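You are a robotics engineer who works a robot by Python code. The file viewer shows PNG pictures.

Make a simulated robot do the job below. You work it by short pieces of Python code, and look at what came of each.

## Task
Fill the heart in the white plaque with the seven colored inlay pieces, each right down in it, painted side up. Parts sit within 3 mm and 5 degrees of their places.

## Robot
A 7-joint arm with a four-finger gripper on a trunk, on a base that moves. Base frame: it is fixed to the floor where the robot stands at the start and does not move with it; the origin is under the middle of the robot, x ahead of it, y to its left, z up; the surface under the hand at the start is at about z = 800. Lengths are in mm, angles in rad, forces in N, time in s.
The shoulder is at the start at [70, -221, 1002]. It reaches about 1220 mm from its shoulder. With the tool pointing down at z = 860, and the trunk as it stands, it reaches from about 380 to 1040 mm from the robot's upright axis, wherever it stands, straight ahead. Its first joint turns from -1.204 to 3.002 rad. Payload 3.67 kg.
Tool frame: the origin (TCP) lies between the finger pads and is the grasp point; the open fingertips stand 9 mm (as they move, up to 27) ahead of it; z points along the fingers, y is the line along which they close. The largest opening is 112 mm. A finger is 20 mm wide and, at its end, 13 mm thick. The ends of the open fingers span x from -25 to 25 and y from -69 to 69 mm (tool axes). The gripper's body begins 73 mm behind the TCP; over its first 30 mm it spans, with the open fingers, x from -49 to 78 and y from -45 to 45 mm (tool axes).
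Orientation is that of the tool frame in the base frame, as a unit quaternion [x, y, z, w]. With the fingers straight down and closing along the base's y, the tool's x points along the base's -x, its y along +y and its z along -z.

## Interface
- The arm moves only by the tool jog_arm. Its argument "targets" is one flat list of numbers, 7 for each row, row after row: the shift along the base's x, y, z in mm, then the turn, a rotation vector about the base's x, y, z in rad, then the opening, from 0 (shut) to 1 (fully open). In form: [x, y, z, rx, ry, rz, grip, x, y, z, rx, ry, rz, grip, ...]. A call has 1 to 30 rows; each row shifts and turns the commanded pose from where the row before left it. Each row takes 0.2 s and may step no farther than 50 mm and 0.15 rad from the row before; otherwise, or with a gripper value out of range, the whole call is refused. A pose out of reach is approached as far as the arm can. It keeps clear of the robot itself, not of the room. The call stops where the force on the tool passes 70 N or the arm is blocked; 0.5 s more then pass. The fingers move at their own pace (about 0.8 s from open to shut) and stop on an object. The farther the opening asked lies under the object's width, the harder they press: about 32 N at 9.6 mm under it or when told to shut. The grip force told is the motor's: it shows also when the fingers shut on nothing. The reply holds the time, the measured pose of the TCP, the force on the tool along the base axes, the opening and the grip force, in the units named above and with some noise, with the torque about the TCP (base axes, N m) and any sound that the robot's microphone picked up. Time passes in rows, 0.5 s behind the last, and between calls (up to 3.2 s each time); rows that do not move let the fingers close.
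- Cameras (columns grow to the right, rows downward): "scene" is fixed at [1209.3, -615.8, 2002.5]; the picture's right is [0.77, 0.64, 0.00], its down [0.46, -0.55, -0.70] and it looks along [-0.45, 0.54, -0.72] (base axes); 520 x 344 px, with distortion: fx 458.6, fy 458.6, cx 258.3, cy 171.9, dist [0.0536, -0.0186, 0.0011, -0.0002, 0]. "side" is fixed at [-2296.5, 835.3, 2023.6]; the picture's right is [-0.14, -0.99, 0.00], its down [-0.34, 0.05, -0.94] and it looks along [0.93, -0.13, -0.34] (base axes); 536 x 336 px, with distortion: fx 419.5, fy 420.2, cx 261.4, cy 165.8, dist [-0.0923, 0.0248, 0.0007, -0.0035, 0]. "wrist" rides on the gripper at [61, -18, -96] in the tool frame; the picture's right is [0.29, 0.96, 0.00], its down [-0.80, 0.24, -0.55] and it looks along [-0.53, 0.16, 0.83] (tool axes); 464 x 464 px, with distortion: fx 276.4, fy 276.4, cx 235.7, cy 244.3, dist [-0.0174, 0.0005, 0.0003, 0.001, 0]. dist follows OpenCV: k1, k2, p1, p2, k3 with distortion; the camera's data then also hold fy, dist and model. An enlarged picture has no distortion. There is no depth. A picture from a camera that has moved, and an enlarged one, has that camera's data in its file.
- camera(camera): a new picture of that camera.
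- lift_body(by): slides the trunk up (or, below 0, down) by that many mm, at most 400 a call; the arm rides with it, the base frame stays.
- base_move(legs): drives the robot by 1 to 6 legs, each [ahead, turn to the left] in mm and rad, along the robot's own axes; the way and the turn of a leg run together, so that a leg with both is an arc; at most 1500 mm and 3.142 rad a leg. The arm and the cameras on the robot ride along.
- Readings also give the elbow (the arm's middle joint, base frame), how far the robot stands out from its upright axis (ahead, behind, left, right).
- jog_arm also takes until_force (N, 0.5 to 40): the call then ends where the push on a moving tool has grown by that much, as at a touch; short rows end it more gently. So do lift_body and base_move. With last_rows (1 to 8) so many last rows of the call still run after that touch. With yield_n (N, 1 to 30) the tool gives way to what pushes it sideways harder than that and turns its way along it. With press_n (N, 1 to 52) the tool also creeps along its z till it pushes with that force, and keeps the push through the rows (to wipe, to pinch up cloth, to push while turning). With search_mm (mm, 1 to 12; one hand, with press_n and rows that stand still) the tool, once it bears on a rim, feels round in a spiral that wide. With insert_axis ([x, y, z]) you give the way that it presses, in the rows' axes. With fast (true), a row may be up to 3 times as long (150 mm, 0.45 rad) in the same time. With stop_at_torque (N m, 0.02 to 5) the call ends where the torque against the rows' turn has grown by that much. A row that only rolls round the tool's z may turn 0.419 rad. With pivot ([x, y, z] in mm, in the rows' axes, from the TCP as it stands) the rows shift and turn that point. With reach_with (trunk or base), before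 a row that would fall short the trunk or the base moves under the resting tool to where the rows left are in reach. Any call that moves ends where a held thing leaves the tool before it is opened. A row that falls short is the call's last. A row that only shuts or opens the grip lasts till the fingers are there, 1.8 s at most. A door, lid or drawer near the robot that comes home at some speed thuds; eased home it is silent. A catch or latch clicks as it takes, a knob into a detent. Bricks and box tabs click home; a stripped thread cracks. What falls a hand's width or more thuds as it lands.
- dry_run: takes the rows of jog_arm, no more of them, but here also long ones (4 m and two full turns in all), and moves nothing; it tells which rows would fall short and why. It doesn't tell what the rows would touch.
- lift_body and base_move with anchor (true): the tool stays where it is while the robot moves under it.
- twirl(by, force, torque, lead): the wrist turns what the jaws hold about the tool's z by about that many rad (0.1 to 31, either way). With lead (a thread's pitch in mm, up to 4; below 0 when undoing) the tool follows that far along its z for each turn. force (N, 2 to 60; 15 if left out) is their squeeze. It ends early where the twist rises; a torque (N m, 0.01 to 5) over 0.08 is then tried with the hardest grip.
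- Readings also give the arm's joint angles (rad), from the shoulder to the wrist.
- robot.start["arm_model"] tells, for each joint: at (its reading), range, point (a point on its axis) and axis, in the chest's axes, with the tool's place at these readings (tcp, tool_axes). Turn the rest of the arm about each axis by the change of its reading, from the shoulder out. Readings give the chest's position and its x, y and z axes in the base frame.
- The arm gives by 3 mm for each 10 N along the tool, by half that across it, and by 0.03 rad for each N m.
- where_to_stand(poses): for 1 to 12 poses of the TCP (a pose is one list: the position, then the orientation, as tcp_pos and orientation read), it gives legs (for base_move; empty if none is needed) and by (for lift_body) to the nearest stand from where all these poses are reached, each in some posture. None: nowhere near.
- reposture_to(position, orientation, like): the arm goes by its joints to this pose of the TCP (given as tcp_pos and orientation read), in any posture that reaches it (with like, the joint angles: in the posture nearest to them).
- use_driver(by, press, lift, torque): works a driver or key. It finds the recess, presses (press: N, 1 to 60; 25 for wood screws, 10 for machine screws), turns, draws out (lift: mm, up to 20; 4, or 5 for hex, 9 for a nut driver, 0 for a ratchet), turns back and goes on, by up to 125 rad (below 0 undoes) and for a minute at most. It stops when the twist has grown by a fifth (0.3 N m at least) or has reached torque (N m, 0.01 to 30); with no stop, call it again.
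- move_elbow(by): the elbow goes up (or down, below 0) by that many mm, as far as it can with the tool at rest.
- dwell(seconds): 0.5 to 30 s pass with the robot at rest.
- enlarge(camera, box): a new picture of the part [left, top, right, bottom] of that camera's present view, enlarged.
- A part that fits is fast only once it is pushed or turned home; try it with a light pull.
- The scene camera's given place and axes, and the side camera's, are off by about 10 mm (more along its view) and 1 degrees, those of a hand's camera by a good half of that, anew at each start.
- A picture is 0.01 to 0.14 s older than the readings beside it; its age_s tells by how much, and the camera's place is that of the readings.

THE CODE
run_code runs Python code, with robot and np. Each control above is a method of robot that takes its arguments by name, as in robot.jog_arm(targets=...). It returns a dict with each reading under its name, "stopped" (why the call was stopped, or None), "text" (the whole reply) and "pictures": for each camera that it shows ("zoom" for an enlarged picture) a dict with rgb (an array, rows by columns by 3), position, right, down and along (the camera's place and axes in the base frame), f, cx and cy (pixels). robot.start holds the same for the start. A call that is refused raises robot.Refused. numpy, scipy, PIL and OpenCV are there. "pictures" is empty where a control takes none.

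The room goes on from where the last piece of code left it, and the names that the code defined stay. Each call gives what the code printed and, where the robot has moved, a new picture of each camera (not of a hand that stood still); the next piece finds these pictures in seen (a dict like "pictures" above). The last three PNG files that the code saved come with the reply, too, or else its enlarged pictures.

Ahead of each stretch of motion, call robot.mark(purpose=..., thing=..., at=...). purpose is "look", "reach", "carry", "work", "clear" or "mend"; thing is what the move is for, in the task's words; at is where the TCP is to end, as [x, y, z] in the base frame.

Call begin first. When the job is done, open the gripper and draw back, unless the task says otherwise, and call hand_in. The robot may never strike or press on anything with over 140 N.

Request:
begin()

```text
The code runs in /workdir/runs/start0.
clock: 0.0
tcp_pos: [627.5, -109.1, 1131.6]
orientation: [0.0, 1.0, 0.0, 0.001]
contact_force: [-0.1, 0.5, 0.0]
torque: [-0.04, 0.0, -0.01]
finger_gap: 111.8
grip_force: 0.0
joint angles: [2.96, 0.11, 0.321, 1.834, -0.173, -1.175, 0.367]
elbow: [197.6, -267.2, 1505.7]
trunk travel left (down, up): [-450.0, 390.0]
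robot x, y, heading: [0.2, 0.7, 0.002]
stands out: [687.0, 280.0, 300.0, 341.0]
chest position: [-0.4, -0.5, 1002.3]
chest axes: [[1.0, 0.0, -0.0001], [0.0, 1.0, 0.0003], [0.0001, -0.0003, 1.0]]
at 0 s; pictures: scene, wrist, side
```

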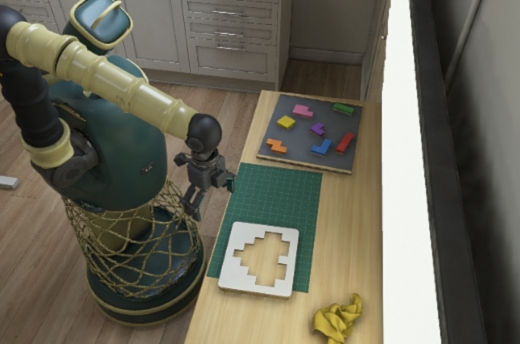

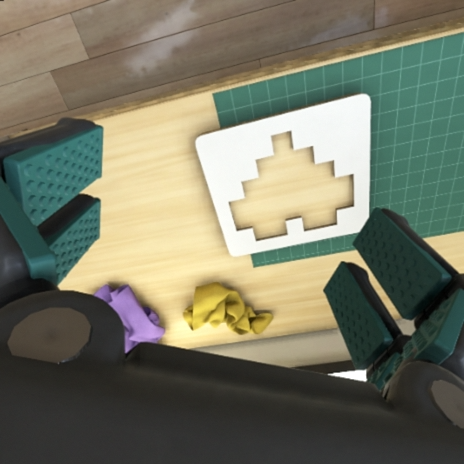

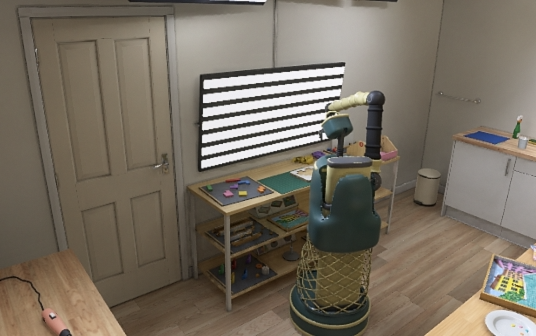

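```python
import numpy as np, cv2
from PIL import Image
print(robot.start.keys())
print(robot.start['arm_model'])
for k,v in robot.start['pictures'].items(): print(k,{a:(b if a!='rgb' else b.shape) for a,b in v.items()})
Z={}
Z['pieces']=robot.enlarge(camera='scene',box=[255,85,365,180])['pictures']['zoom']
Z['plaque']=robot.enlarge(camera='scene',box=[208,210,310,305])['pictures']['zoom']
Z['wplaque']=robot.enlarge(camera='wrist',box=[185,80,385,280])['pictures']['zoom']
for k,v in Z.items(): print(k,{a:(b if a!='rgb' else b.shape) for a,b in v.items()})
```

```text
dict_keys(['stopped', 'text', 'clock', 'tcp_pos', 'orientation', 'contact_force', 'torque', 'finger_gap', 'grip_force', 'joint angles', 'elbow', 'trunk travel left (down, up)', 'robot x, y, heading', 'stands out', 'chest position', 'chest axes', 'pictures', 'arm_model'])
{'at': [2.96008, 0.10996, 0.32097, 1.83347, -0.17366, -1.17391, 0.36687], 'range': [[-1.15192, 2.96706], [-0.40143, 2.56563], [-2.56563, 2.56563], [0.03491, 2.51327], [-2.86234, 2.86234], [-2.00713, 2.00713], [-3.00197, 3.00197]], 'point': [[69.9, -135.9, 0.1], [69.9, -221.2, 0.2], [97.9, -238.3, 152.7], [197.5, -266.7, 503.5], [345.0, -216.7, 477.4], [625.9, -108.7, 351.2], [625.9, -108.7, 296.2]], 'axis': [[0.0, -1.0, 0.0003], [0.9836, 0.0, -0.1805], [0.1794, -0.1095, 0.9777], [-0.2914, 0.9433, 0.1592], [0.8608, 0.3312, -0.3865], [0.3591, -0.9333, 0.0002], [0.0002, -0.0001, -1.0]], 'slides': [False, False, False, False, False, False, False], 'tcp': [626.0, -108.7, 129.7], 'tool_axes': [[-1.0, -0.0005, -0.0002], [-0.0005, 1.0, -0.0001], [0.0002, -0.0001, -1.0]]}
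scene {'position': array([1209.3, -615.8, 2002.5]), 'right': array([0.7705, 0.6374, 0.    ]), 'down': array([ 0.4559, -0.5511, -0.6989]), 'along': array([-0.4455,  0.5385, -0.7152]), 'f': 458.6, 'cx': 258.3, 'cy': 171.9, 'fy': 458.6, 'dist': array([ 0.0536, -0.0186,  0.0011, -0.0002,  0.    ]), 'model': 'radial', 'age_s': 0.051, 'rgb': (344, 520, 3)}
wrist {'position': array([ 565. , -126.7, 1227.7]), 'right': array([-0.2891,  0.9574,  0.0019]), 'down': array([0.7968, 0.2395, 0.5547]), 'along': array([ 0.5305,  0.1618, -0.8321]), 'f': 276.4, 'cx': 235.7, 'cy': 244.3, 'fy': 276.4, 'dist': array([-0.0174,  0.0005,  0.0003,  0.001 ,  0.    ]), 'model': 'radial', 'age_s': 0.015, 'rgb': (464, 464, 3)}
side {'position': array([-2296.5,   835.3,  2023.6]), 'right': array([-0.1434, -0.9897,  0.    ]), 'down': array([-0.34  ,  0.0493, -0.9391]), 'along': array([ 0.9294, -0.1347, -0.3435]), 'f': 419.5, 'cx': 261.4, 'cy': 165.8, 'fy': 420.2, 'dist': array([-0.0923,  0.0248,  0.0007, -0.0035,  0.    ]), 'model': 'radial', 'age_s': 0.095, 'rgb': (336, 536, 3)}
pieces {'position': array([1209.3, -615.8, 2002.5]), 'right': array([0.7705, 0.6374, 0.    ]), 'down': array([ 0.4559, -0.5511, -0.6989]), 'along': array([-0.4455,  0.5385, -0.7152]), 'f': 1675.0, 'cx': 71.6, 'cy': 317.0, 'age_s': 0.051, 'rgb': (347, 520, 3)}
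plaque {'position': array([1209.3, -615.8, 2002.5]), 'right': array([0.7705, 0.6374, 0.    ]), 'down': array([ 0.4559, -0.5511, -0.6989]), 'along': array([-0.4455,  0.5385, -0.7152]), 'f': 1685.0, 'cx': 257.3, 'cy': -139.8, 'age_s': 0.051, 'rgb': (347, 520, 3)}
wplaque {'position': array([ 565. , -126.7, 1227.7]), 'right': array([-0.2891,  0.9574,  0.0019]), 'down': array([0.7968, 0.2395, 0.5547]), 'along': array([ 0.5305,  0.1618, -0.8321]), 'f': 635.3, 'cx': 117.6, 'cy': 381.6, 'age_s': 0.015, 'rgb': (464, 464, 3)}
at 0 s; pictures: 002_zoom.png, 003_zoom.png, 004_zoom.png
```

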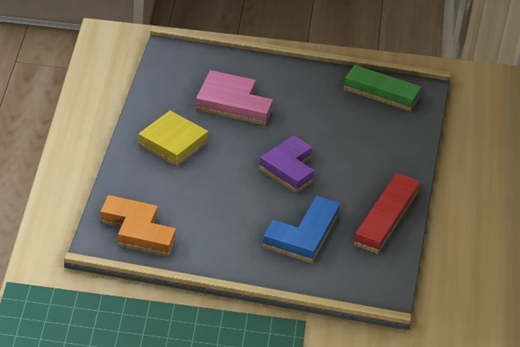

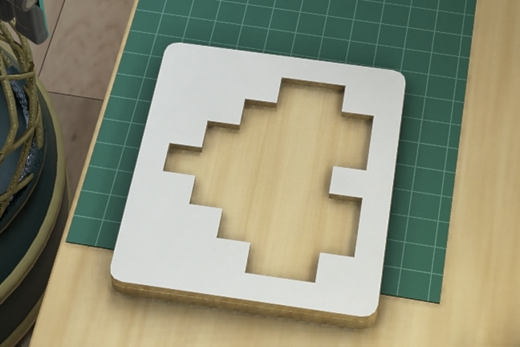

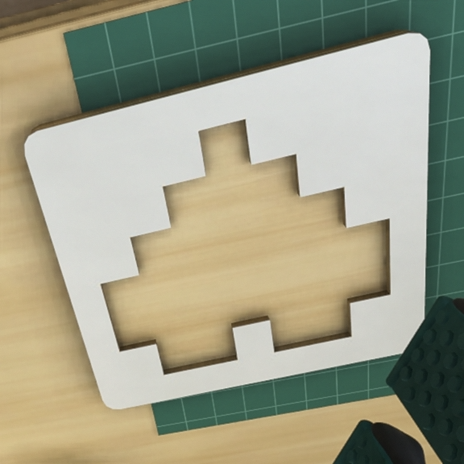

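```python
S0=robot.start['pictures']
def ray(c,u,v):
    x=(u-c['cx'])/c['f']; y=(v-c['cy'])/c.get('fy',c['f'])
    if 'dist' in c:
        K=np.array([[c['f'],0,c['cx']],[0,c.get('fy',c['f']),c['cy']],[0,0,1]])
        x,y=cv2.undistortPoints(np.array([[[u,v]]],float),K,np.array(c['dist']))[0,0]
    return c['right']*x+c['down']*y+c['along']
def onz(c,u,v,z):
    d=ray(c,u,v); return c['position']+d*(z-c['position'][2])/d[2]
def proj(c,P):
    P=np.atleast_2d(P)-c['position']
    x=P@c['right']/(P@c['along']); y=P@c['down']/(P@c['along'])
    if 'dist' in c:
        k1,k2,p1,p2,k3=c['dist']; r2=x*x+y*y; s=1+k1*r2+k2*r2**2+k3*r2**3
        x,y=x*s+2*p1*x*y+p2*(r2+2*x*x), y*s+p1*(r2+2*y*y)+2*p2*x*y
    return np.stack([c['cx']+c['f']*x,c['cy']+c.get('fy',c['f'])*y],1)
def ortho(c,x0,x1,y0,y1,z,s=3):
    # picture: up=+x, left=+y
    H=int((x1-x0)*s); W=int((y1-y0)*s)
    X=x1-(np.arange(H)+.5)/s; Y=y1-(np.arange(W)+.5)/s
    XX,YY=np.meshgrid(X,Y,indexing='ij')
    uv=proj(c,np.stack([XX.ravel(),YY.ravel(),np.full(XX.size,z)],1)).astype(np.float32)
    return cv2.remap(c['rgb'],uv[:,0].reshape(H,W),uv[:,1].reshape(H,W),cv2.INTER_CUBIC)
def save(n,a): Image.fromarray(a).save(n)
for p in [(65,258),(410,322),(450,78),(150,33)]: print(onz(Z['pieces'],*p,810))
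for p in [(167,43),(405,70),(378,318),(110,280)]: print(onz(Z['plaque'],*p,820))
for p in [(25,135),(430,33),(425,355),(105,410)]: print(onz(Z['wplaque'],*p,820))
Z['p1']=robot.enlarge(camera='scene',box=[262,98,332,158])['pictures']['zoom']
Z['p2']=robot.enlarge(camera='scene',box=[300,98,370,158])['pictures']['zoom']
Z['side']=robot.enlarge(camera='side',box=[190,150,340,220])['pictures']['zoom']
```

```text
[407.03611621 343.26767054 810.        ]
[729.70548227 490.81854511 810.        ]
[557.34885554 858.90715589 810.        ]
[236.5643114 706.7507093 810.       ]
[555.53052904  48.76565914 820.        ]
[735.84480606 159.17944854 820.        ]
[861.18984359 -48.21530714 820.        ]
[ 678.40150021 -156.42993628  820.        ]
[ 667.48050969 -154.21762386  820.        ]
[547.45074391  53.23849877 820.        ]
[735.47141762 166.77388875 820.        ]
[853.78091867 -49.17466669 820.        ]
at 0 s; pictures: 005_zoom.png, 006_zoom.png, 007_zoom.png
```

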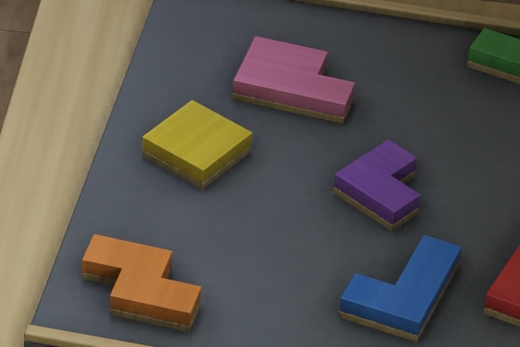

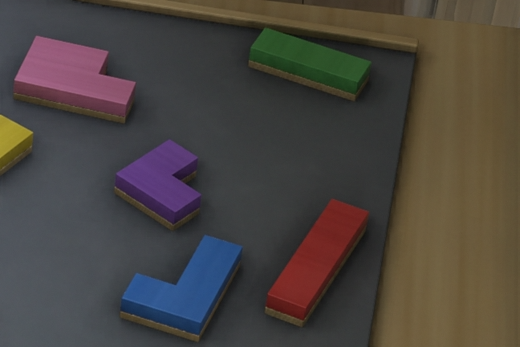

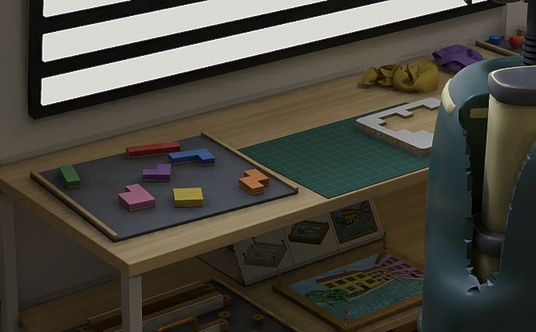

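```python
save('o1.png',ortho(Z['pieces'],220,760,320,880,825,1.6))
save('o2.png',ortho(Z['plaque'],530,880,-180,190,825,2.4))
save('o3.png',ortho(Z['wplaque'],530,880,-180,190,825,2.4))
```

```text
at 0 s; pictures: o1.png, o2.png, o3.png
```

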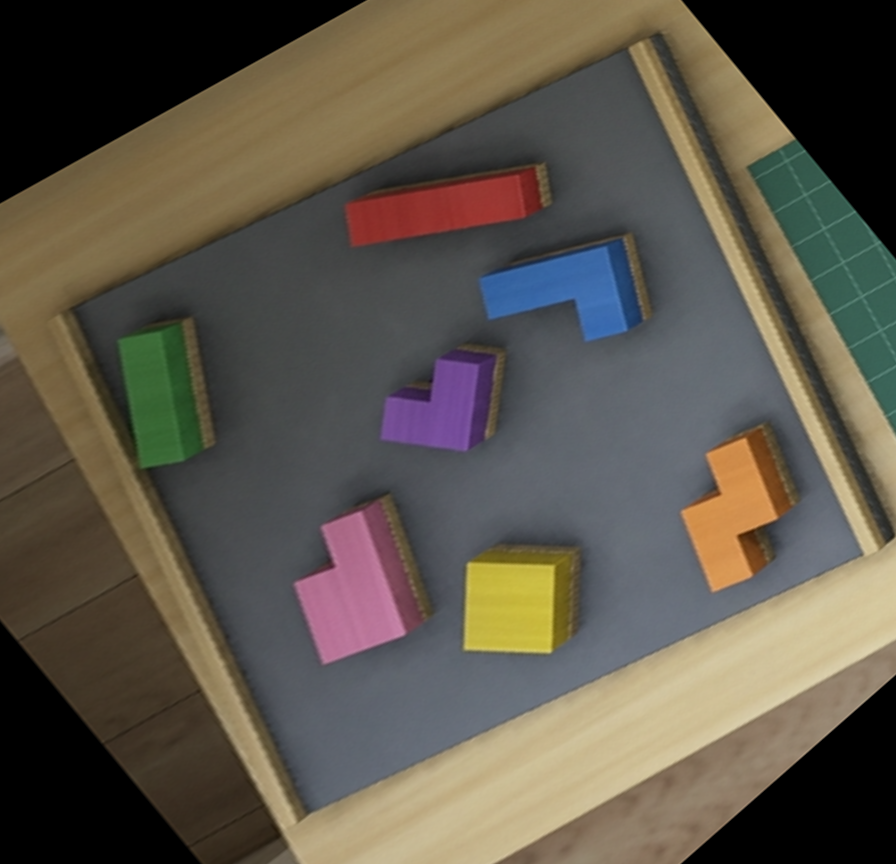

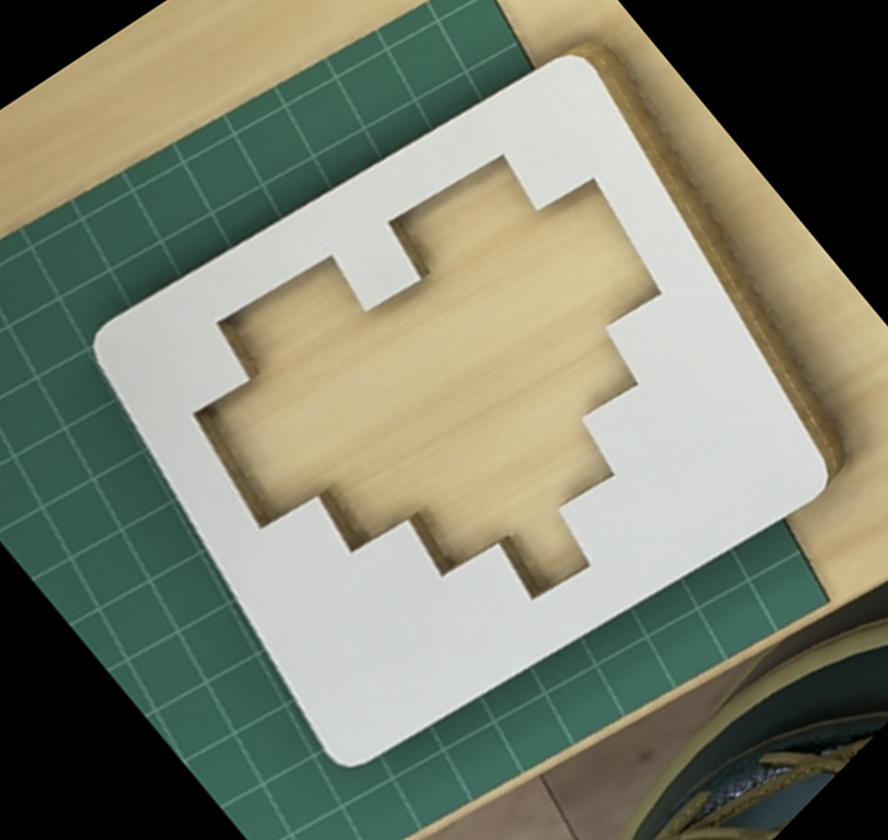

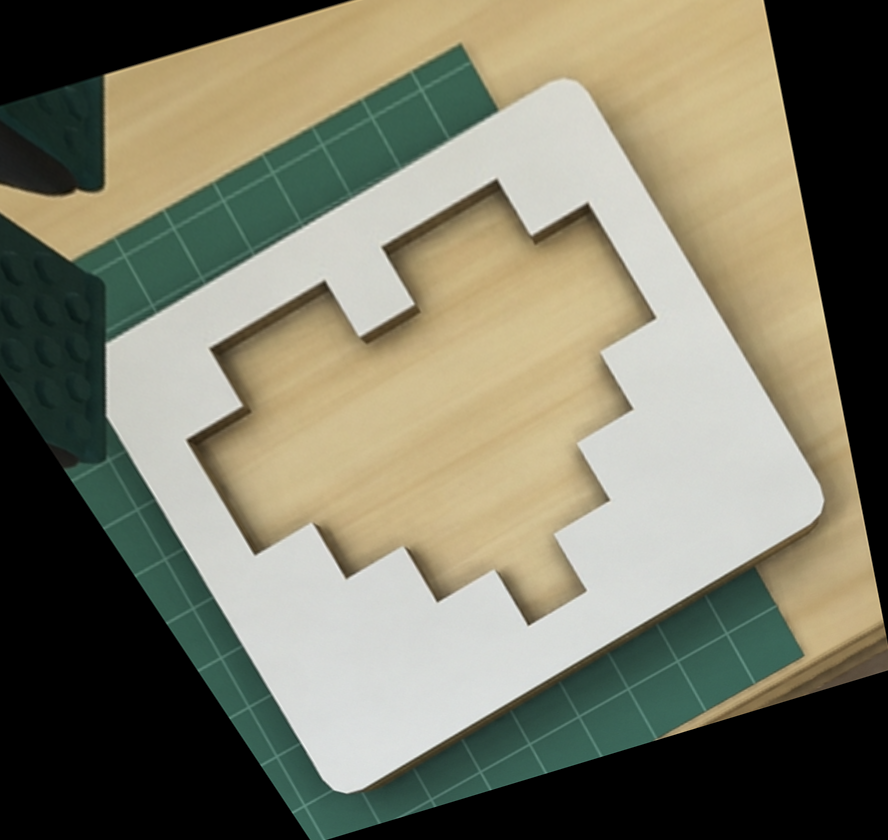

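```python
heart=[".XX.XX.","XXXXXXX","XXXXXXX",".XXXXX.","..XXX..","...X..."]
HC={(r,c) for r,l in enumerate(heart) for c,ch in enumerate(l) if ch=='X'}
SH={'orange':[".X","XX","X."],'blue':["XXX","..X"],'pink':[".X","XX","XX"],'purple':[".X","XX"],'yellow':["XX","XX"],'red':["XXXX"],'green':["X","X","X"]}
CE={k:[(r,c) for r,l in enumerate(v) for c,ch in enumerate(l) if ch=='X'] for k,v in SH.items()}
def norm(cs):
    r0=min(r for r,c in cs);c0=min(c for r,c in cs); return tuple(sorted((r-r0,c-c0) for r,c in cs))
def rots(cs):
    o=set()
    for i in range(4):
        o.add(norm(cs)); cs=[(-c,r) for r,c in cs]
    return o
sols=[]
def solve(free,left,cur):
    if not free: sols.append(dict(cur)); return
    a=min(free)
    for k in left:
        for s in rots(CE[k]):
            cs={(r-s[0][0]+a[0],c-s[0][1]+a[1]) for r,c in s}
            if cs<=free: solve(free-cs,left-{k},cur+[(k,cs)])
solve(HC,set(CE),[])
print(len(sols))
L={'orange':'O','blue':'B','pink':'K','purple':'V','yellow':'Y','red':'R','green':'G'}
def show(s): return [''.join(next((L[k] for k in s if (r,c) in s[k]),'.') for c in range(7)) for r in range(6)]
for i in range(0,len(sols),10):
    print('   '.join('%-7d'%j for j in range(i,min(i+10,len(sols)))))
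    for r in range(6): print('   '.join(show(s)[r] for s in sols[i:i+10]))
Z['fl']=robot.enlarge(camera='wrist',box=[0,105,180,285])['pictures']['zoom']
Z['fr']=robot.enlarge(camera='wrist',box=[284,200,464,380])['pictures']['zoom']
Z['g']=robot.enlarge(camera='scene',box=[150,110,260,230])['pictures']['zoom']
```

```text
1
0      
.KK.YY.
BKKKYYO
BBBRGOO
.VVRGO.
..VRG..
...R...
at 0 s; pictures: 008_zoom.png, 009_zoom.png, 010_zoom.png
```

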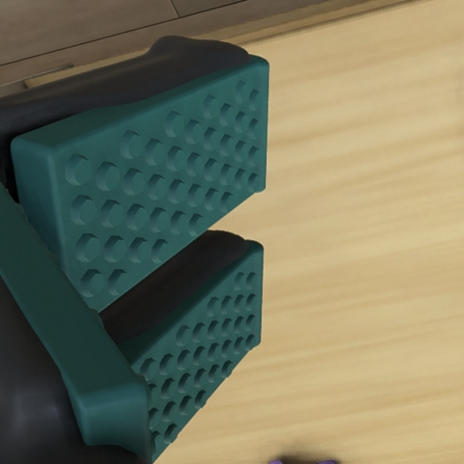

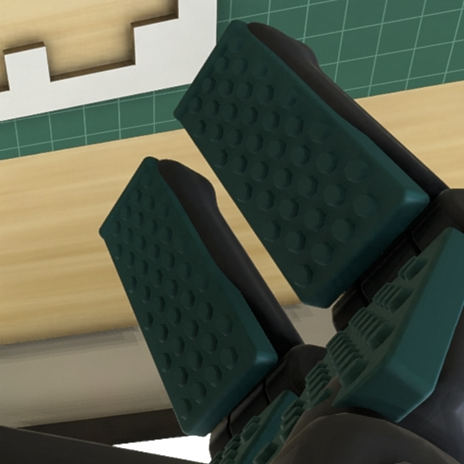

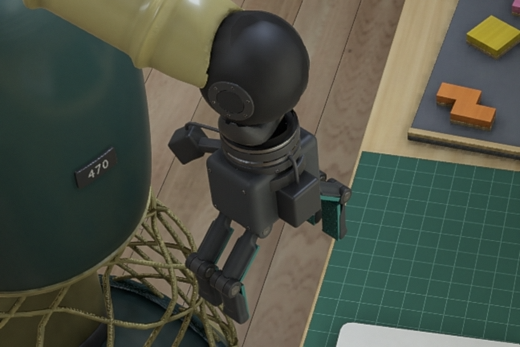

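```python
from scipy.spatial.transform import Rotation as Rot
sc,sd=S0['scene'],S0['side']
e1=onz(sc,261,91,800); e2=onz(sc,183,343,800); t=(e1-e2)[:2]; t/=np.linalg.norm(t); n=np.array([t[1],-t[0]])
print('edge',e1,e2,n,t,e1[:2]@n)
def nt(P): return np.round([P[:2]@n,P[:2]@t,P[2]],0)
print('back edge',nt(onz(sc,381,103,800)),nt(onz(sc,383,340,800)))
def inter(l1,l2,pix):
    N=np.cross(ray(sc,*l1),ray(sc,*l2)); d=ray(sd,*pix); s=((sc['position']-sd['position'])@N)/(d@N); return sd['position']+s*d
print('tv bottom left',nt(inter((389,5),(383,340),(201,169))))
print('tv top left',nt(inter((410,5),(440,340),(202,79))),nt(inter((410,5),(440,340),(344,66))))
for p in [(188,185),(226,213)]: print(nt(onz(sd,*p,800)))
def Rtool(psi): return Rot.from_euler('z',psi,degrees=True)*Rot.from_quat([0,1,0,0])
def pose(p,psi): return list(map(float,p))+list(map(float,Rtool(psi).as_quat()))
P=[pose([635,783,840],9),pose([630,603,840],100),pose([440,420,840],21),pose([390,660,840],19),pose([355,560,840],88),pose([500,610,840],-7),pose([575,525,840],105),pose([700,5,840],30),pose([700,5,840],120),pose([700,5,840],-60)]
print(robot.where_to_stand(poses=P)['text'])
Z['s2']=robot.enlarge(camera='side',box=[160,120,300,260])['pictures']['zoom']
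Z['s3']=robot.enlarge(camera='scene',box=[240,20,460,200])['pictures']['zoom']
```

```text
edge [150.4762735  682.82347057 800.        ] [ 712.26516725 -330.26274444  800.        ] [0.87453696 0.48495887] [-0.48495887  0.87453696] 462.7383638581022
back edge [983. 532. 800.] [ 987. -527.  800.]
tv bottom left [980. 441. 936.]
tv top left [ 884.  451. 1609.] [ 885. -949. 1599.]
[1059.  516.  800.]
[489. 542. 800.]
legs: [[0.0, -1.571], [-300.0, 0.0], [0.0, 2.094]]
by: 0.0
at 0 s; pictures: scene, wrist, side, 012_zoom.png, 013_zoom.png
```

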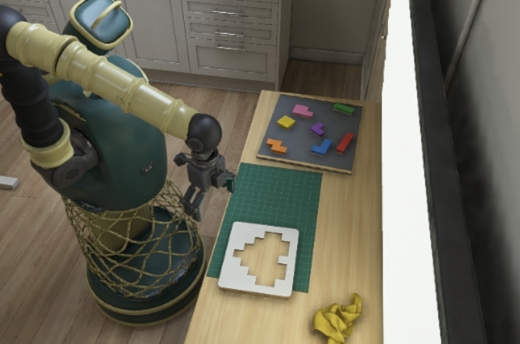

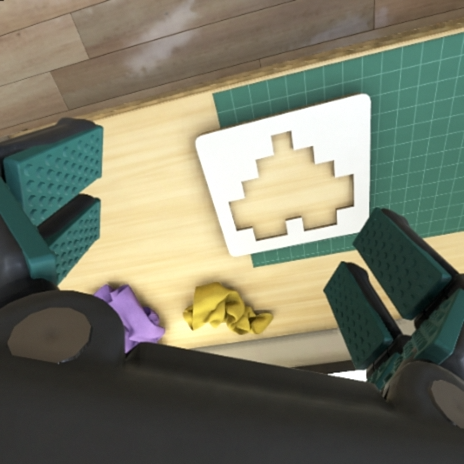

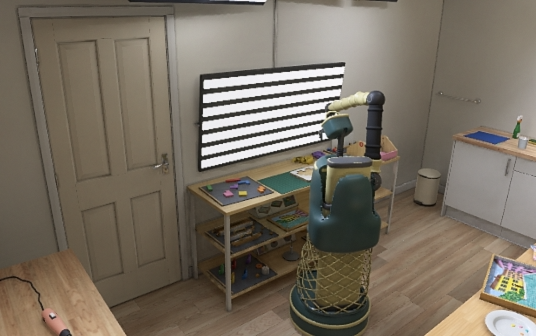

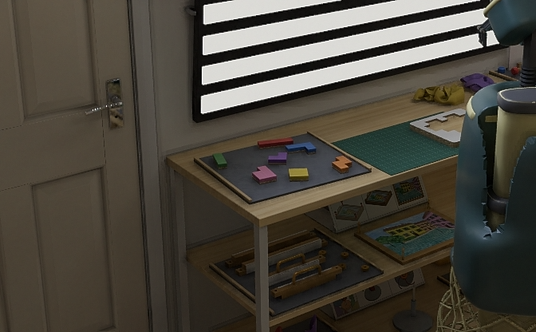

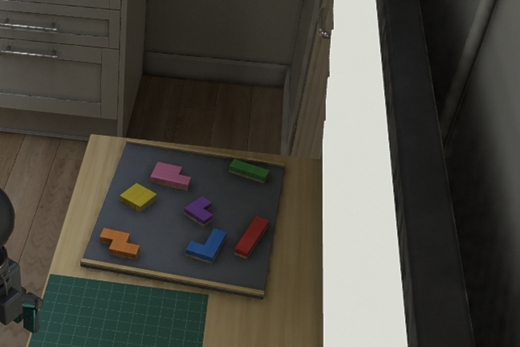

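```python
Z['t1']=robot.enlarge(camera='scene',box=[340,70,430,130])['pictures']['zoom']
Z['t2']=robot.enlarge(camera='wrist',box=[290,320,380,400])['pictures']['zoom']
Z['t3']=robot.enlarge(camera='side',box=[170,60,280,200])['pictures']['zoom']
```

```text
at 0 s; pictures: 015_zoom.png, 016_zoom.png, 017_zoom.png
```

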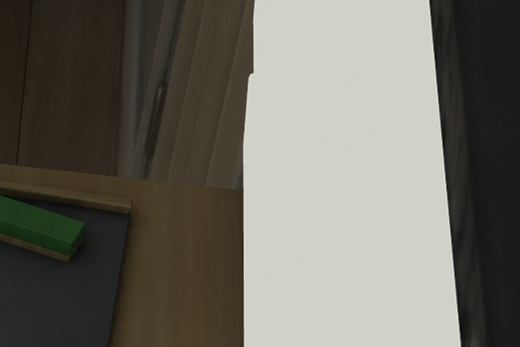

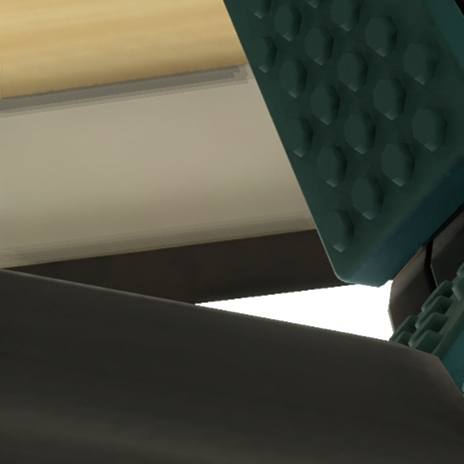

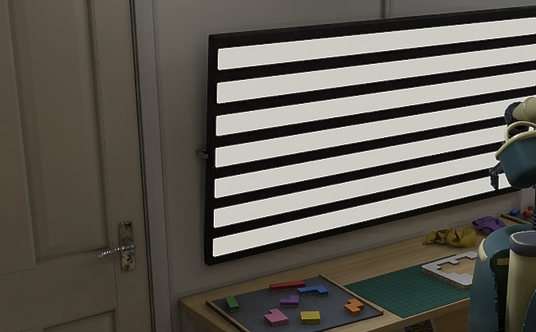

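```python
def nzray(c,u,v):
    d=ray(c,u,v); return np.array([c['position'][:2]@n,c['position'][2]]),np.array([d[:2]@n,d[2]])
def X(a,b):
    s=np.linalg.solve(np.stack([a[1],-b[1]],1),b[0]-a[0]); return np.round(a[0]+s[0]*a[1])
print('table back (wrist)',nt(onz(Z['t2'],100,86,800)),nt(onz(Z['t2'],240,64,800)))
print('panel bottom wrist x side',X(nzray(Z['t2'],160,252),nzray(Z['t3'],300,249)))
print('bar bottom wrist x side',X(nzray(Z['t2'],280,293),nzray(Z['t3'],300,243)))
print('bar bottom wrist x scene',X(nzray(Z['t2'],280,293),nzray(Z['t1'],244,250)))
print('bar bottom side x scene',X(nzray(Z['t3'],300,243),nzray(Z['t1'],244,250)))
print('top bar side x scene',X(nzray(Z['t3'],300,40),nzray(Z['t1'],447,200)))
for p in [(244,150),(245,340),(253,30),(430,5),(461,340)]:
    a=nzray(Z['t1'],*p); print(p,[round(a[0][0]+a[1][0]*(z-a[0][1])/a[1][1]) for z in (800,950,1050,1150,1300,1600)])
for p in [(205,263),(209,36),(213,255),(218,49)]:
    d=ray(Z['t3'],*p); print(p,[nt(Z['t3']['position']+d*(nn-Z['t3']['position'][:2]@n)/(d[:2]@n)) for nn in (880,950,1020)])
print(nt(onz(Z['t3'],178,299,800)), nt(onz(Z['t3'],231,298,825)),nt(onz(Z['p2'],310,52,825)))
```

```text
table back (wrist) [ 992. -326.  800.] [ 990. -263.  800.]
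panel bottom wrist x side [969. 899.]
bar bottom wrist x side [978. 916.]
bar bottom wrist x scene [964. 924.]
bar bottom side x scene [964. 922.]
top bar side x scene [ 885. 1599.]
(244, 150) [987, 959, 940, 921, 892, 835]
(245, 340) [988, 959, 940, 921, 893, 836]
(253, 30) [994, 965, 945, 926, 896, 838]
(430, 5) [1135, 1088, 1057, 1025, 978, 885]
(461, 340) [1136, 1089, 1057, 1026, 979, 885]
(205, 263) [array([880., 519., 969.]), array([950., 482., 939.]), array([1020.,  445.,  909.])]
(209, 36) [array([ 880.,  467., 1638.]), array([ 950.,  429., 1627.]), array([1020.,  390., 1616.])]
(213, 255) [array([880., 491., 988.]), array([950., 453., 959.]), array([1020.,  415.,  930.])]
(218, 49) [array([ 880.,  441., 1599.]), array([ 950.,  401., 1587.]), array([1020.,  361., 1575.])]
[1045.  535.  800.] [898. 426. 825.] [827. 442. 825.]
at 0 s; pictures: none, as the robot has not moved
```

```python
g=Z['g']; print(proj(g,S0['wrist']['position']),proj(g,[627.5,-109.1,1131.6]),proj(g,[627.5,-109.1,1131.6+221]),proj(g,[627.5+49,-109.1,1131.6+90]),proj(g,[627.5-78,-109.1,1131.6+90]))
AM=robot.start['arm_model']
def fk(q):
    Rm=np.eye(3); p=np.zeros(3); pts=[]
    for i in range(7):
        a=np.array(AM['axis'][i]);a=a/np.linalg.norm(a); o=np.array(AM['point'][i])
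        pts.append(Rm@o+p)
        Ri=Rot.from_rotvec(a*(q[i]-AM['at'][i])).as_matrix()
        p=Rm@(o-Ri@o)+p; Rm=Rm@Ri
    return Rm@np.array(AM['tcp'])+p, Rm@np.array(AM['tool_axes']).T, pts
print(fk(AM['at']))
pcs={'red':(629,606),'green':(510,786),'pink':(388,661),'yellow':(381,561),'purple':(504,605),'blue':(582,524),'orange':(438,424),'plaque':(700,5)}
for h in (0,20,30,40,50,60):
    s=Rot.from_euler('z',h,degrees=True).apply([70,-221,0])[:2]
    print(h,{k:round(np.linalg.norm(np.array(v)-s)) for k,v in pcs.items()})
cur=np.array(robot.start['tcp_pos'])
for k,v in pcs.items():
    d=np.array([*v,850])-cur
    print(k,robot.dry_run(targets=[*d,0,0,0.4,1])['text'])
```

```text
[[191.82677403 152.66737633]] [[269.65326225 252.48417996]] [[246.84530689  58.74301366]] [[304.88764157 208.10812862]] [[195.05985572 138.4189752 ]]
(array([ 626. , -108.7,  129.7]), array([[-1.e+00, -5.e-04,  2.e-04],
       [-5.e-04,  1.e+00, -1.e-04],
       [-2.e-04, -1.e-04, -1.e+00]]), [array([ 6.990e+01, -1.359e+02,  1.000e-01]), array([ 6.990e+01, -2.212e+02,  2.000e-01]), array([  97.9, -238.3,  152.7]), array([ 197.5, -266.7,  503.5]), array([ 345. , -216.7,  477.4]), array([ 625.9, -108.7,  351.2]), array([ 625.9, -108.7,  296.2])])
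0 {'red': 998, 'green': 1099, 'pink': 938, 'yellow': 842, 'purple': 933, 'blue': 904, 'orange': 743, 'plaque': 669}
20 {'red': 928, 'green': 1037, 'pink': 880, 'yellow': 782, 'purple': 868, 'blue': 834, 'orange': 676, 'plaque': 590}
30 {'red': 889, 'green': 1001, 'pink': 846, 'yellow': 747, 'purple': 831, 'blue': 795, 'orange': 639, 'plaque': 553}
40 {'red': 849, 'green': 963, 'pink': 809, 'yellow': 710, 'purple': 792, 'blue': 755, 'orange': 599, 'plaque': 521}
50 {'red': 809, 'green': 923, 'pink': 769, 'yellow': 670, 'purple': 752, 'blue': 714, 'orange': 559, 'plaque': 495}
60 {'red': 770, 'green': 883, 'pink': 729, 'yellow': 630, 'purple': 711, 'blue': 675, 'orange': 519, 'plaque': 477}
red would fall short: row 1 (row 1: joint 2 at its end (1 is at the shoulder); short by 127.0 mm and 0.07 rad; no clear posture reaches the last pose from here; with reach_with the robot looks for a place from which the rows are in reach)
green would fall short: row 1 (row 1: joint 2 at its end (1 is at the shoulder); short by 303.0 mm and 0.122 rad; no clear posture reaches the last pose from here; with reach_with the robot looks for a place from which the rows are in reach)
pink would fall short: row 1 (row 1: joint 2 at its end (1 is at the shoulder); short by 186.0 mm and 0.087 rad; no clear posture reaches the last pose from here; with reach_with the robot looks for a place from which the rows are in reach)
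yellow would fall short: row 1 (row 1: joint 2 at its end (1 is at the shoulder); short by 86.0 mm and 0.035 rad; no clear posture reaches the last pose from here; it does with the tool turned by [0.489, 0.209, 0.0] rad about the base axes; with reach_with the robot looks for a place from which the rows are in reach)
purple would fall short: row 1 (row 1: joint 2 at its end (1 is at the shoulder); short by 115.0 mm and 0.07 rad; no clear posture reaches the last pose from here; with reach_with the robot looks for a place from which the rows are in reach)
blue would fall short: row 1 (row 1: joint 2 at its end (1 is at the shoulder); short by 31.0 mm and 0.017 rad; no clear posture reaches the last pose from here; it does with the tool turned by [0.244, 0.105, 0.0] rad about the base axes; with reach_with the robot looks for a place from which the rows are in reach)
orange every row is in reach
plaque every row is in reach
at 0 s; pictures: scene, wrist, side
```

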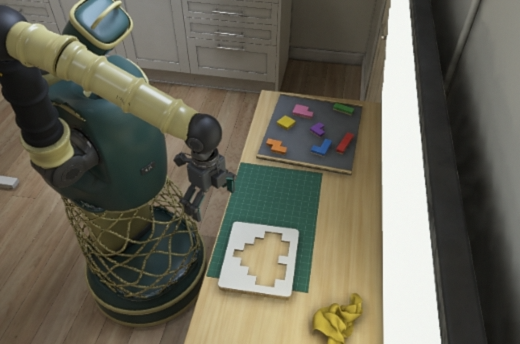

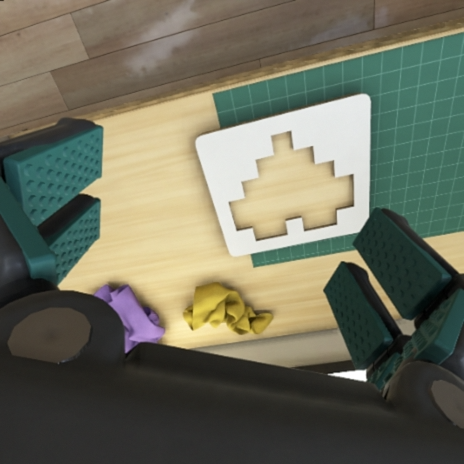

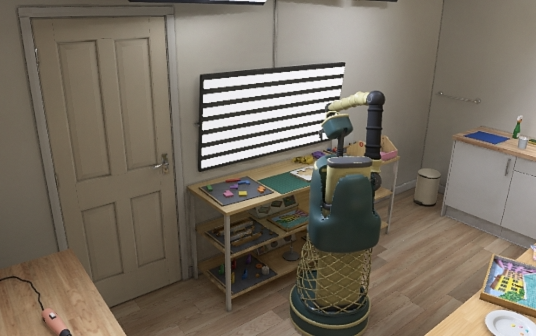

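```python
def test(h,seq):
    Rz=Rot.from_euler('z',-h,degrees=True); p=cur.copy(); ps=0; rows=[]
    for (x,y,z,psi) in seq:
        q=Rz.apply([x,y,z]); rows+= [*(q-p),0,0,np.radians(psi-h-ps),1]; p=q; ps=psi-h
    try: return robot.dry_run(targets=[float(v) for v in rows])['text'][:330]
    except robot.Refused as e: return 'refused '+str(e)
jobs={'red':(100,30),'purple':(-7,120),'pink':(19,-60),'blue':(105,-60),'orange':(21,30),'green':(99,120),'yellow':(88,30)}
for h in (45,55,62):
    print('--',h)
    for k,(a,b) in jobs.items():
        x,y=pcs[k]
        print(k,test(h,[(x,y,960,a),(x,y,850,a),(x,y,920,a),(690,0,920,b),(690,0,845,b),(690,0,930,b)]))
r=[robot.camera(camera='wrist') for i in range(4)]
for a in r: print(a.keys(),a['pictures']['wrist']['position'],a['pictures']['wrist']['along'])
```

```text
-- 45
red every row is in reach
purple every row is in reach
pink every row is in reach
blue every row is in reach
orange every row is in reach
green every row is in reach
yellow every row is in reach
-- 55
red every row is in reach
purple every row is in reach
pink every row is in reach
blue every row is in reach
orange every row is in reach
green every row is in reach
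yellow every row is in reach
-- 62
red every row is in reach
purple every row is in reach
pink every row is in reach
blue every row is in reach
orange every row is in reach
green every row is in reach
yellow every row is in reach
dict_keys(['stopped', 'text', 'taken', 'pictures']) [ 565.  -126.7 1227.7] [ 0.5305  0.1618 -0.8321]
dict_keys(['stopped', 'text', 'taken', 'pictures']) [ 565.  -126.7 1227.7] [ 0.5305  0.1618 -0.8321]
dict_keys(['stopped', 'text', 'taken', 'pictures']) [ 565.  -126.7 1227.7] [ 0.5305  0.1618 -0.8321]
dict_keys(['stopped', 'text', 'taken', 'pictures']) [ 565.  -126.7 1227.7] [ 0.5305  0.1618 -0.8321]
at 0 s; pictures: scene, wrist, side
```

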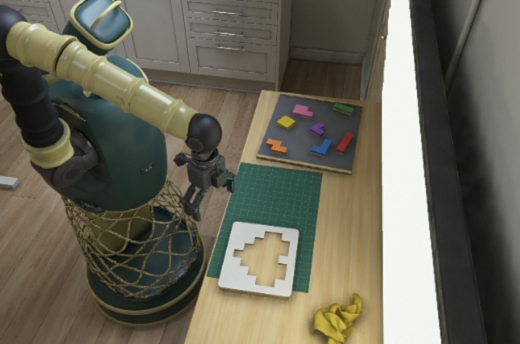

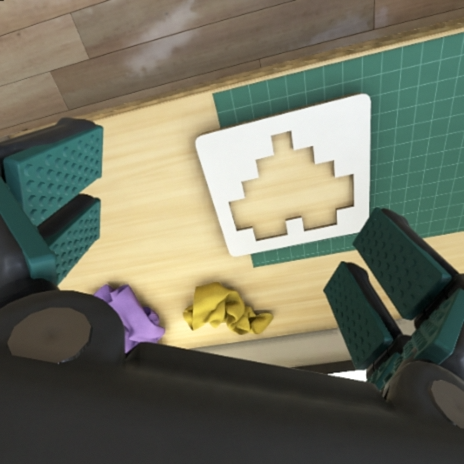

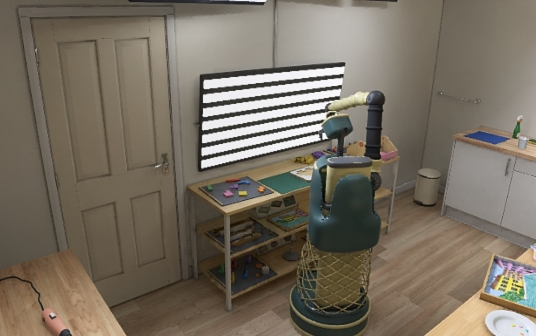

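```python
from scipy.optimize import least_squares
from scipy.ndimage import map_coordinates, gaussian_filter1d
def outline(cells):
    # cells (r,c) -> polygon in cell units, local X = up(-r), local Y = left(-c); counter-clockwise
    cs={(-r,-c) for r,c in cells}; E={}
    for x,y in cs:
        if (x,y-1) not in cs: E[(x-.5,y-.5)]=(x+.5,y-.5)
        if (x+1,y) not in cs: E[(x+.5,y-.5)]=(x+.5,y+.5)
        if (x,y+1) not in cs: E[(x+.5,y+.5)]=(x-.5,y+.5)
        if (x-1,y) not in cs: E[(x-.5,y+.5)]=(x-.5,y-.5)
    s=min(E); P=[s]
    while E[P[-1]]!=s: P.append(E[P[-1]])
    P=np.array(P); a=P-np.roll(P,1,0); b=np.roll(P,-1,0)-P
    k=np.abs(a[:,0]*b[:,1]-a[:,1]*b[:,0])>0
    P=P[k]; a=P-np.roll(P,1,0); b=np.roll(P,-1,0)-P
    a/=np.linalg.norm(a,axis=1)[:,None]; b/=np.linalg.norm(b,axis=1)[:,None]
    N=np.stack([a[:,1]+b[:,1],-a[:,0]-b[:,0]],1)
    return P,N
SOL=sols[0]
OUT={k:outline([(r-2,c-3) for r,c in v]) for k,v in SOL.items()}; OUT['heart']=outline([(r-2,c-3) for r,c in HC])
CEN={k:np.mean([(-(r-2),-(c-3)) for r,c in v],0) for k,v in SOL.items()}; CEN['heart']=np.zeros(2)
def poly(k,pitch,off,z=0):
    P,N=OUT[k]; Q=(P-CEN[k])*pitch+N*off
    return np.c_[Q,np.full(len(Q),z)]
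def T(x,y,z,yaw,rx=0,ry=0):
    M=np.eye(4); M[:3,:3]=(Rot.from_rotvec([rx,ry,0],degrees=True)*Rot.from_euler('z',yaw,degrees=True)).as_matrix(); M[:3,3]=x,y,z; return M
def ap(M,P): return np.asarray(P)@M[:3,:3].T+M[:3,3]
def camM(c):
    M=np.eye(4); U,_,Vt=np.linalg.svd(np.stack([c['right'],c['down'],c['along']],1)); M[:3,:3]=U@Vt; M[:3,3]=c['position']; return M
def D(d):
    M=np.eye(4); M[:3,:3]=Rot.from_rotvec(d[3:6],degrees=True).as_matrix(); M[:3,3]=d[:3]; return M
inv=np.linalg.inv
def pj(c,Pc): return np.stack([c['cx']+c['f']*Pc[:,0]/Pc[:,2],c['cy']+c['f']*Pc[:,1]/Pc[:,2]],1)
def edges(c,segs,rng,step=6,mode='any',mask=None,margin=0.12,thr=3):
    # segs: list of (id,A,B) in the camera frame; returns rows (id,u,v)
    im=c['rgb'].astype(float); H,W=im.shape[:2]; out=[]
    s=np.arange(-rng-2,rng+2.01,0.5)
    for i,A,B in segs:
        if min(A[2],B[2])<10: continue
        a,b=pj(c,np.array([A,B])); Ln=np.linalg.norm(b-a)
        if Ln<6: continue
        d=(b-a)/Ln; nn=np.array([-d[1],d[0]]); m=min(max(4,rng*0.8),Ln*0.3)
        for tt in np.arange(m,Ln-m,step):
            p=a+d*tt
            if not(rng+3<p[0]<W-rng-4 and rng+3<p[1]<H-rng-4): continue
            if mask is not None:
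                w=(tt/Ln/B[2])/((1-tt/Ln)/A[2]+tt/Ln/B[2])
                if mask(A+(B-A)*w): continue
            pts=p+s[:,None,None]*nn+np.array([-1.5,0,1.5])[None,:,None]*d
            pr=np.stack([map_coordinates(im[...,ch],[pts[...,1],pts[...,0]],order=1).mean(1) for ch in range(3)],1)
            g=gaussian_filter1d(pr,1.6,axis=0,order=1)*2
            if mode=='any': sc_=np.linalg.norm(g,axis=1)
            else: sc_=mode(g,pr)
            wv=sc_*np.exp(-0.5*(s/(rng*0.9))**2); wv[:4]=0; wv[-4:]=0
            pk=np.r_[False,(sc_[1:-1]>=sc_[:-2])&(sc_[1:-1]>sc_[2:]),False]; wv=wv*pk
            j=int(np.argmax(wv))
            if wv[j]<=0 or sc_[j]<thr: continue
            den=sc_[j-1]-2*sc_[j]+sc_[j+1]; o=s[j]+0.25*(sc_[j-1]-sc_[j+1])/den
            out.append((i,*(p+o*nn)))
    return np.array(out).reshape(-1,3)
def eres(c,AB,obs):
    # AB: n x 2 x 3 in the camera frame
    i=obs[:,0].astype(int); a=pj(c,AB[:,0])[i]; b=pj(c,AB[:,1])[i]; d=b-a; d/=np.linalg.norm(d,axis=1)[:,None]
    return (obs[:,1]-a[:,0])*-d[:,1]+(obs[:,2]-a[:,1])*d[:,0]
def ring(P): return np.stack([P,np.roll(P,-1,0)],1)
def draw(c,ABs,obs=None,s=2):
    im=cv2.resize(c['rgb'],None,fx=s,fy=s,interpolation=cv2.INTER_CUBIC)
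    for AB in ABs:
        for A,B in AB:
            if min(A[2],B[2])<10: continue
            a,b=((pj(c,np.array([A,B]))+.5)*s-.5)*16
            cv2.line(im,tuple(int(v) for v in a),tuple(int(v) for v in b),(255,0,255),1,cv2.LINE_AA,4)
    if obs is not None:
        for o in obs: cv2.circle(im,(int(((o[1]+.5)*s-.5)*16),int(((o[2]+.5)*s-.5)*16)),24,(0,255,255),-1,cv2.LINE_AA,4)
    return im
c=robot.enlarge(camera='wrist',box=[222,118,362,258])['pictures']['zoom']; Z['h0']=c
tip=onz(Z['wplaque'],222,126,820); print(tip)
def heartAB(p): return ring(ap(T(*p[:4]),poly('heart',p[4],p[5])))
p=np.array([tip[0]+96*np.cos(.525),tip[1]+96*np.sin(.525),820,30.2,27.5,0.3]); Ci=inv(camM(c))
white=lambda g,pr:g[:,2]
for rng in (10,5,3):
    AB=ap(Ci,heartAB(p)); obs=edges(c,[(i,*s) for i,s in enumerate(AB)],rng,4,mode=white)
    f=lambda x:eres(c,ap(Ci,heartAB([x[0],x[1],820,*x[2:]])),obs)
    r=least_squares(f,np.r_[p[:2],p[3:]],loss='soft_l1',f_scale=.5); p=np.r_[r.x[:2],820,r.x[2:]]; print(p.round(2),len(obs),np.std(r.fun))
HP0=p.copy(); obs0=obs
save('a.png',draw(c,[ap(Ci,heartAB(p))],obs))
# finger pad model in the two finger pictures
def toolM(rd):
    M=np.eye(4); M[:3,:3]=Rot.from_quat(rd['orientation']).as_matrix(); M[:3,3]=rd['tcp_pos']; return M
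TC=inv(toolM(robot.start))@camM(S0['wrist']); print(TC.round(4))
def pads(gap,tip,Lp=38):
    o=[]
    for sy in(-1,1):
        for x0,x1 in((5,25),(-25,-5)):
            o.append(ring(np.array([[x0,sy*gap/2,tip],[x1,sy*gap/2,tip],[x1,sy*gap/2,tip-Lp],[x0,sy*gap/2,tip-Lp]])))
    return np.concatenate(o)
save('b.png',draw(Z['fl'],[ap(inv(TC),pads(111.8,9))]));save('c.png',draw(Z['fr'],[ap(inv(TC),pads(111.8,9))]))
```

```text
[627.76709573 -40.6069836  820.        ]
[7.1199e+02 9.0800e+00 8.2000e+02 3.0640e+01 2.8070e+01 3.9000e-01] 308 0.1992515265480633
[7.120e+02 9.090e+00 8.200e+02 3.064e+01 2.807e+01 3.900e-01] 364 0.20041574358310438
[7.120e+02 9.090e+00 8.200e+02 3.064e+01 2.807e+01 3.900e-01] 364 0.2003980356542819
[[ 2.89100e-01 -7.98000e-01 -5.28900e-01  6.23077e+01]
 [ 9.57300e-01  2.39500e-01  1.61800e-01 -1.76000e+01]
 [-2.50000e-03 -5.53100e-01  8.33100e-01 -9.62248e+01]
 [ 0.00000e+00  0.00000e+00  0.00000e+00  1.00000e+00]]
at 0 s; pictures: a.png, b.png, c.png
```

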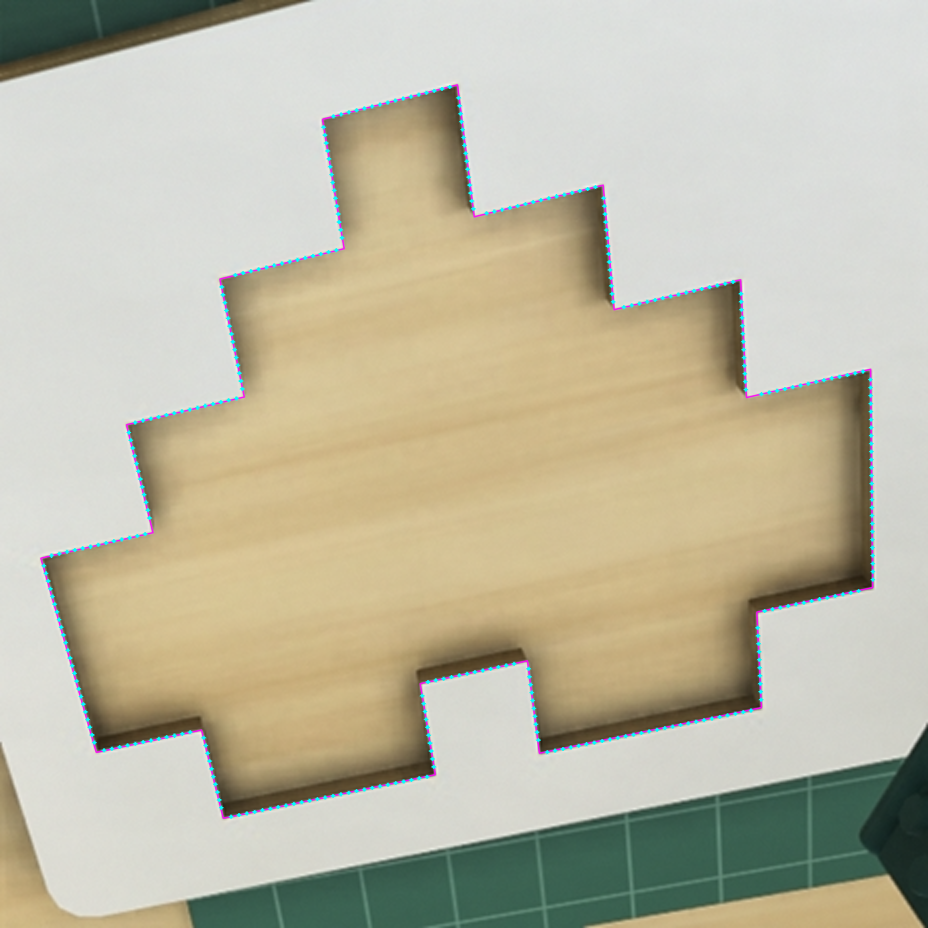

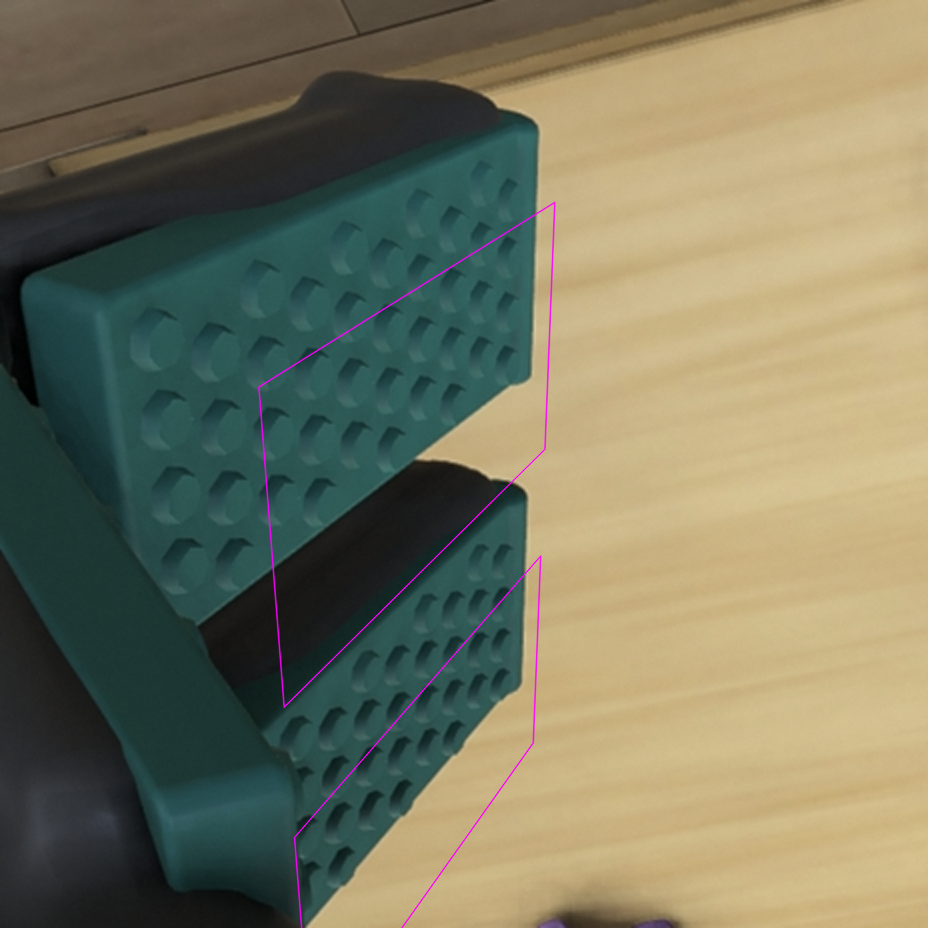

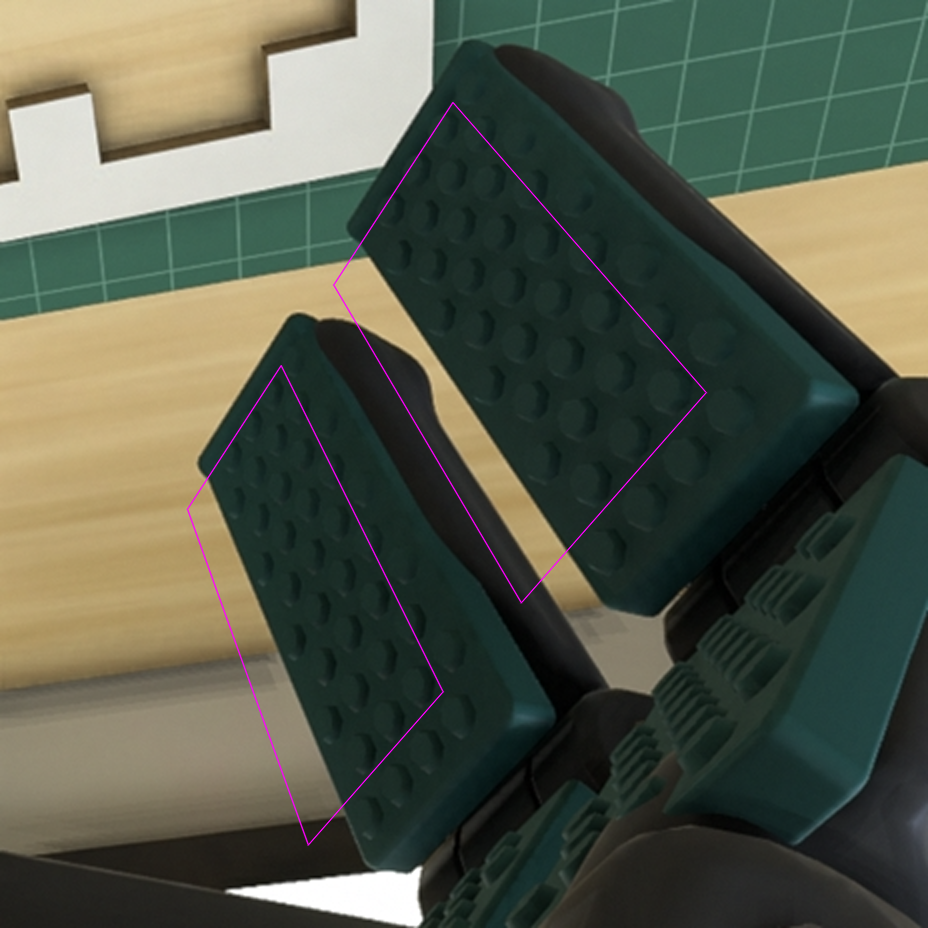

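```python
TC0=TC.copy(); TC0[:3,3]=[61,-18,-96]
# hand-read points on pad edges (2x pictures)
Lp={'fl':[((25,-1),[(110,296),(300,225),(500,146)]),((5,-1),[(215,613),(350,510),(500,394)]),((-5,-1),[(300,720),(490,530)]),((-25,-1),[(320,908),(400,817),(500,708)]),(('tip',-1),[(538,140),(535,260),(531,370),(526,510),(521,680)])],
    'fr':[((25,1),[(500,92),(800,395)]),((5,1),[(365,252),(480,417),(600,590)]),((-5,1),[(315,365),(505,710)]),((-25,1),[(208,483),(285,665),(360,845)]),(('tip',1),[(455,58),(355,212),(283,328),(203,452)])]}
def padres(x,full=False):
    M=inv(TC0@D(x[:6])); r=[]
    for k,l in Lp.items():
        for (a,sy),pts in l:
            y=sy*55.9
            AB=np.array([[[25,y,9],[-25,y,9]]]) if a=='tip' else np.array([[[a,y,9],[a,y,-40]]])
            o=np.array([(0,(u+.5)/2-.5,(v+.5)/2-.5) for u,v in pts]); w=0.25 if a in(25,-5) else 1
            r+=list(w*eres(Z[k],ap(M,AB),o))
    return np.r_[r,x[:3]/6,x[3:6]/0.6]
r=least_squares(padres,np.zeros(6)); print(r.x.round(2),r.fun.round(1)); dC=r.x.copy(); print((TC0@D(dC))[:3,3])
M=inv(TC0@D(dC))
save('b.png',np.hstack([draw(Z['fl'],[ap(M,pads(111.8,9,50))]),draw(Z['fr'],[ap(M,pads(111.8,9,50))])]))
```

```text
[ 0.78  7.65  2.25  1.28 -0.06  0.07] [-2.3 -2.8 -2.9  0.6 -0.4 -0.9 -2.3 -1.3  4.9  2.7 -1.5  1.1  0.2 -0.
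 -0.4 -1.3  3.2  4.8  1.4  0.2 -0.9  1.3  1.7 -0.2 -2.2 -3.6 -1.7  0.2
  0.2  1.5  0.1  1.3  0.4  2.1 -0.1  0.1]
[ 53.93190994 -15.05949617 -98.35284942]
at 0 s; pictures: b.png
```

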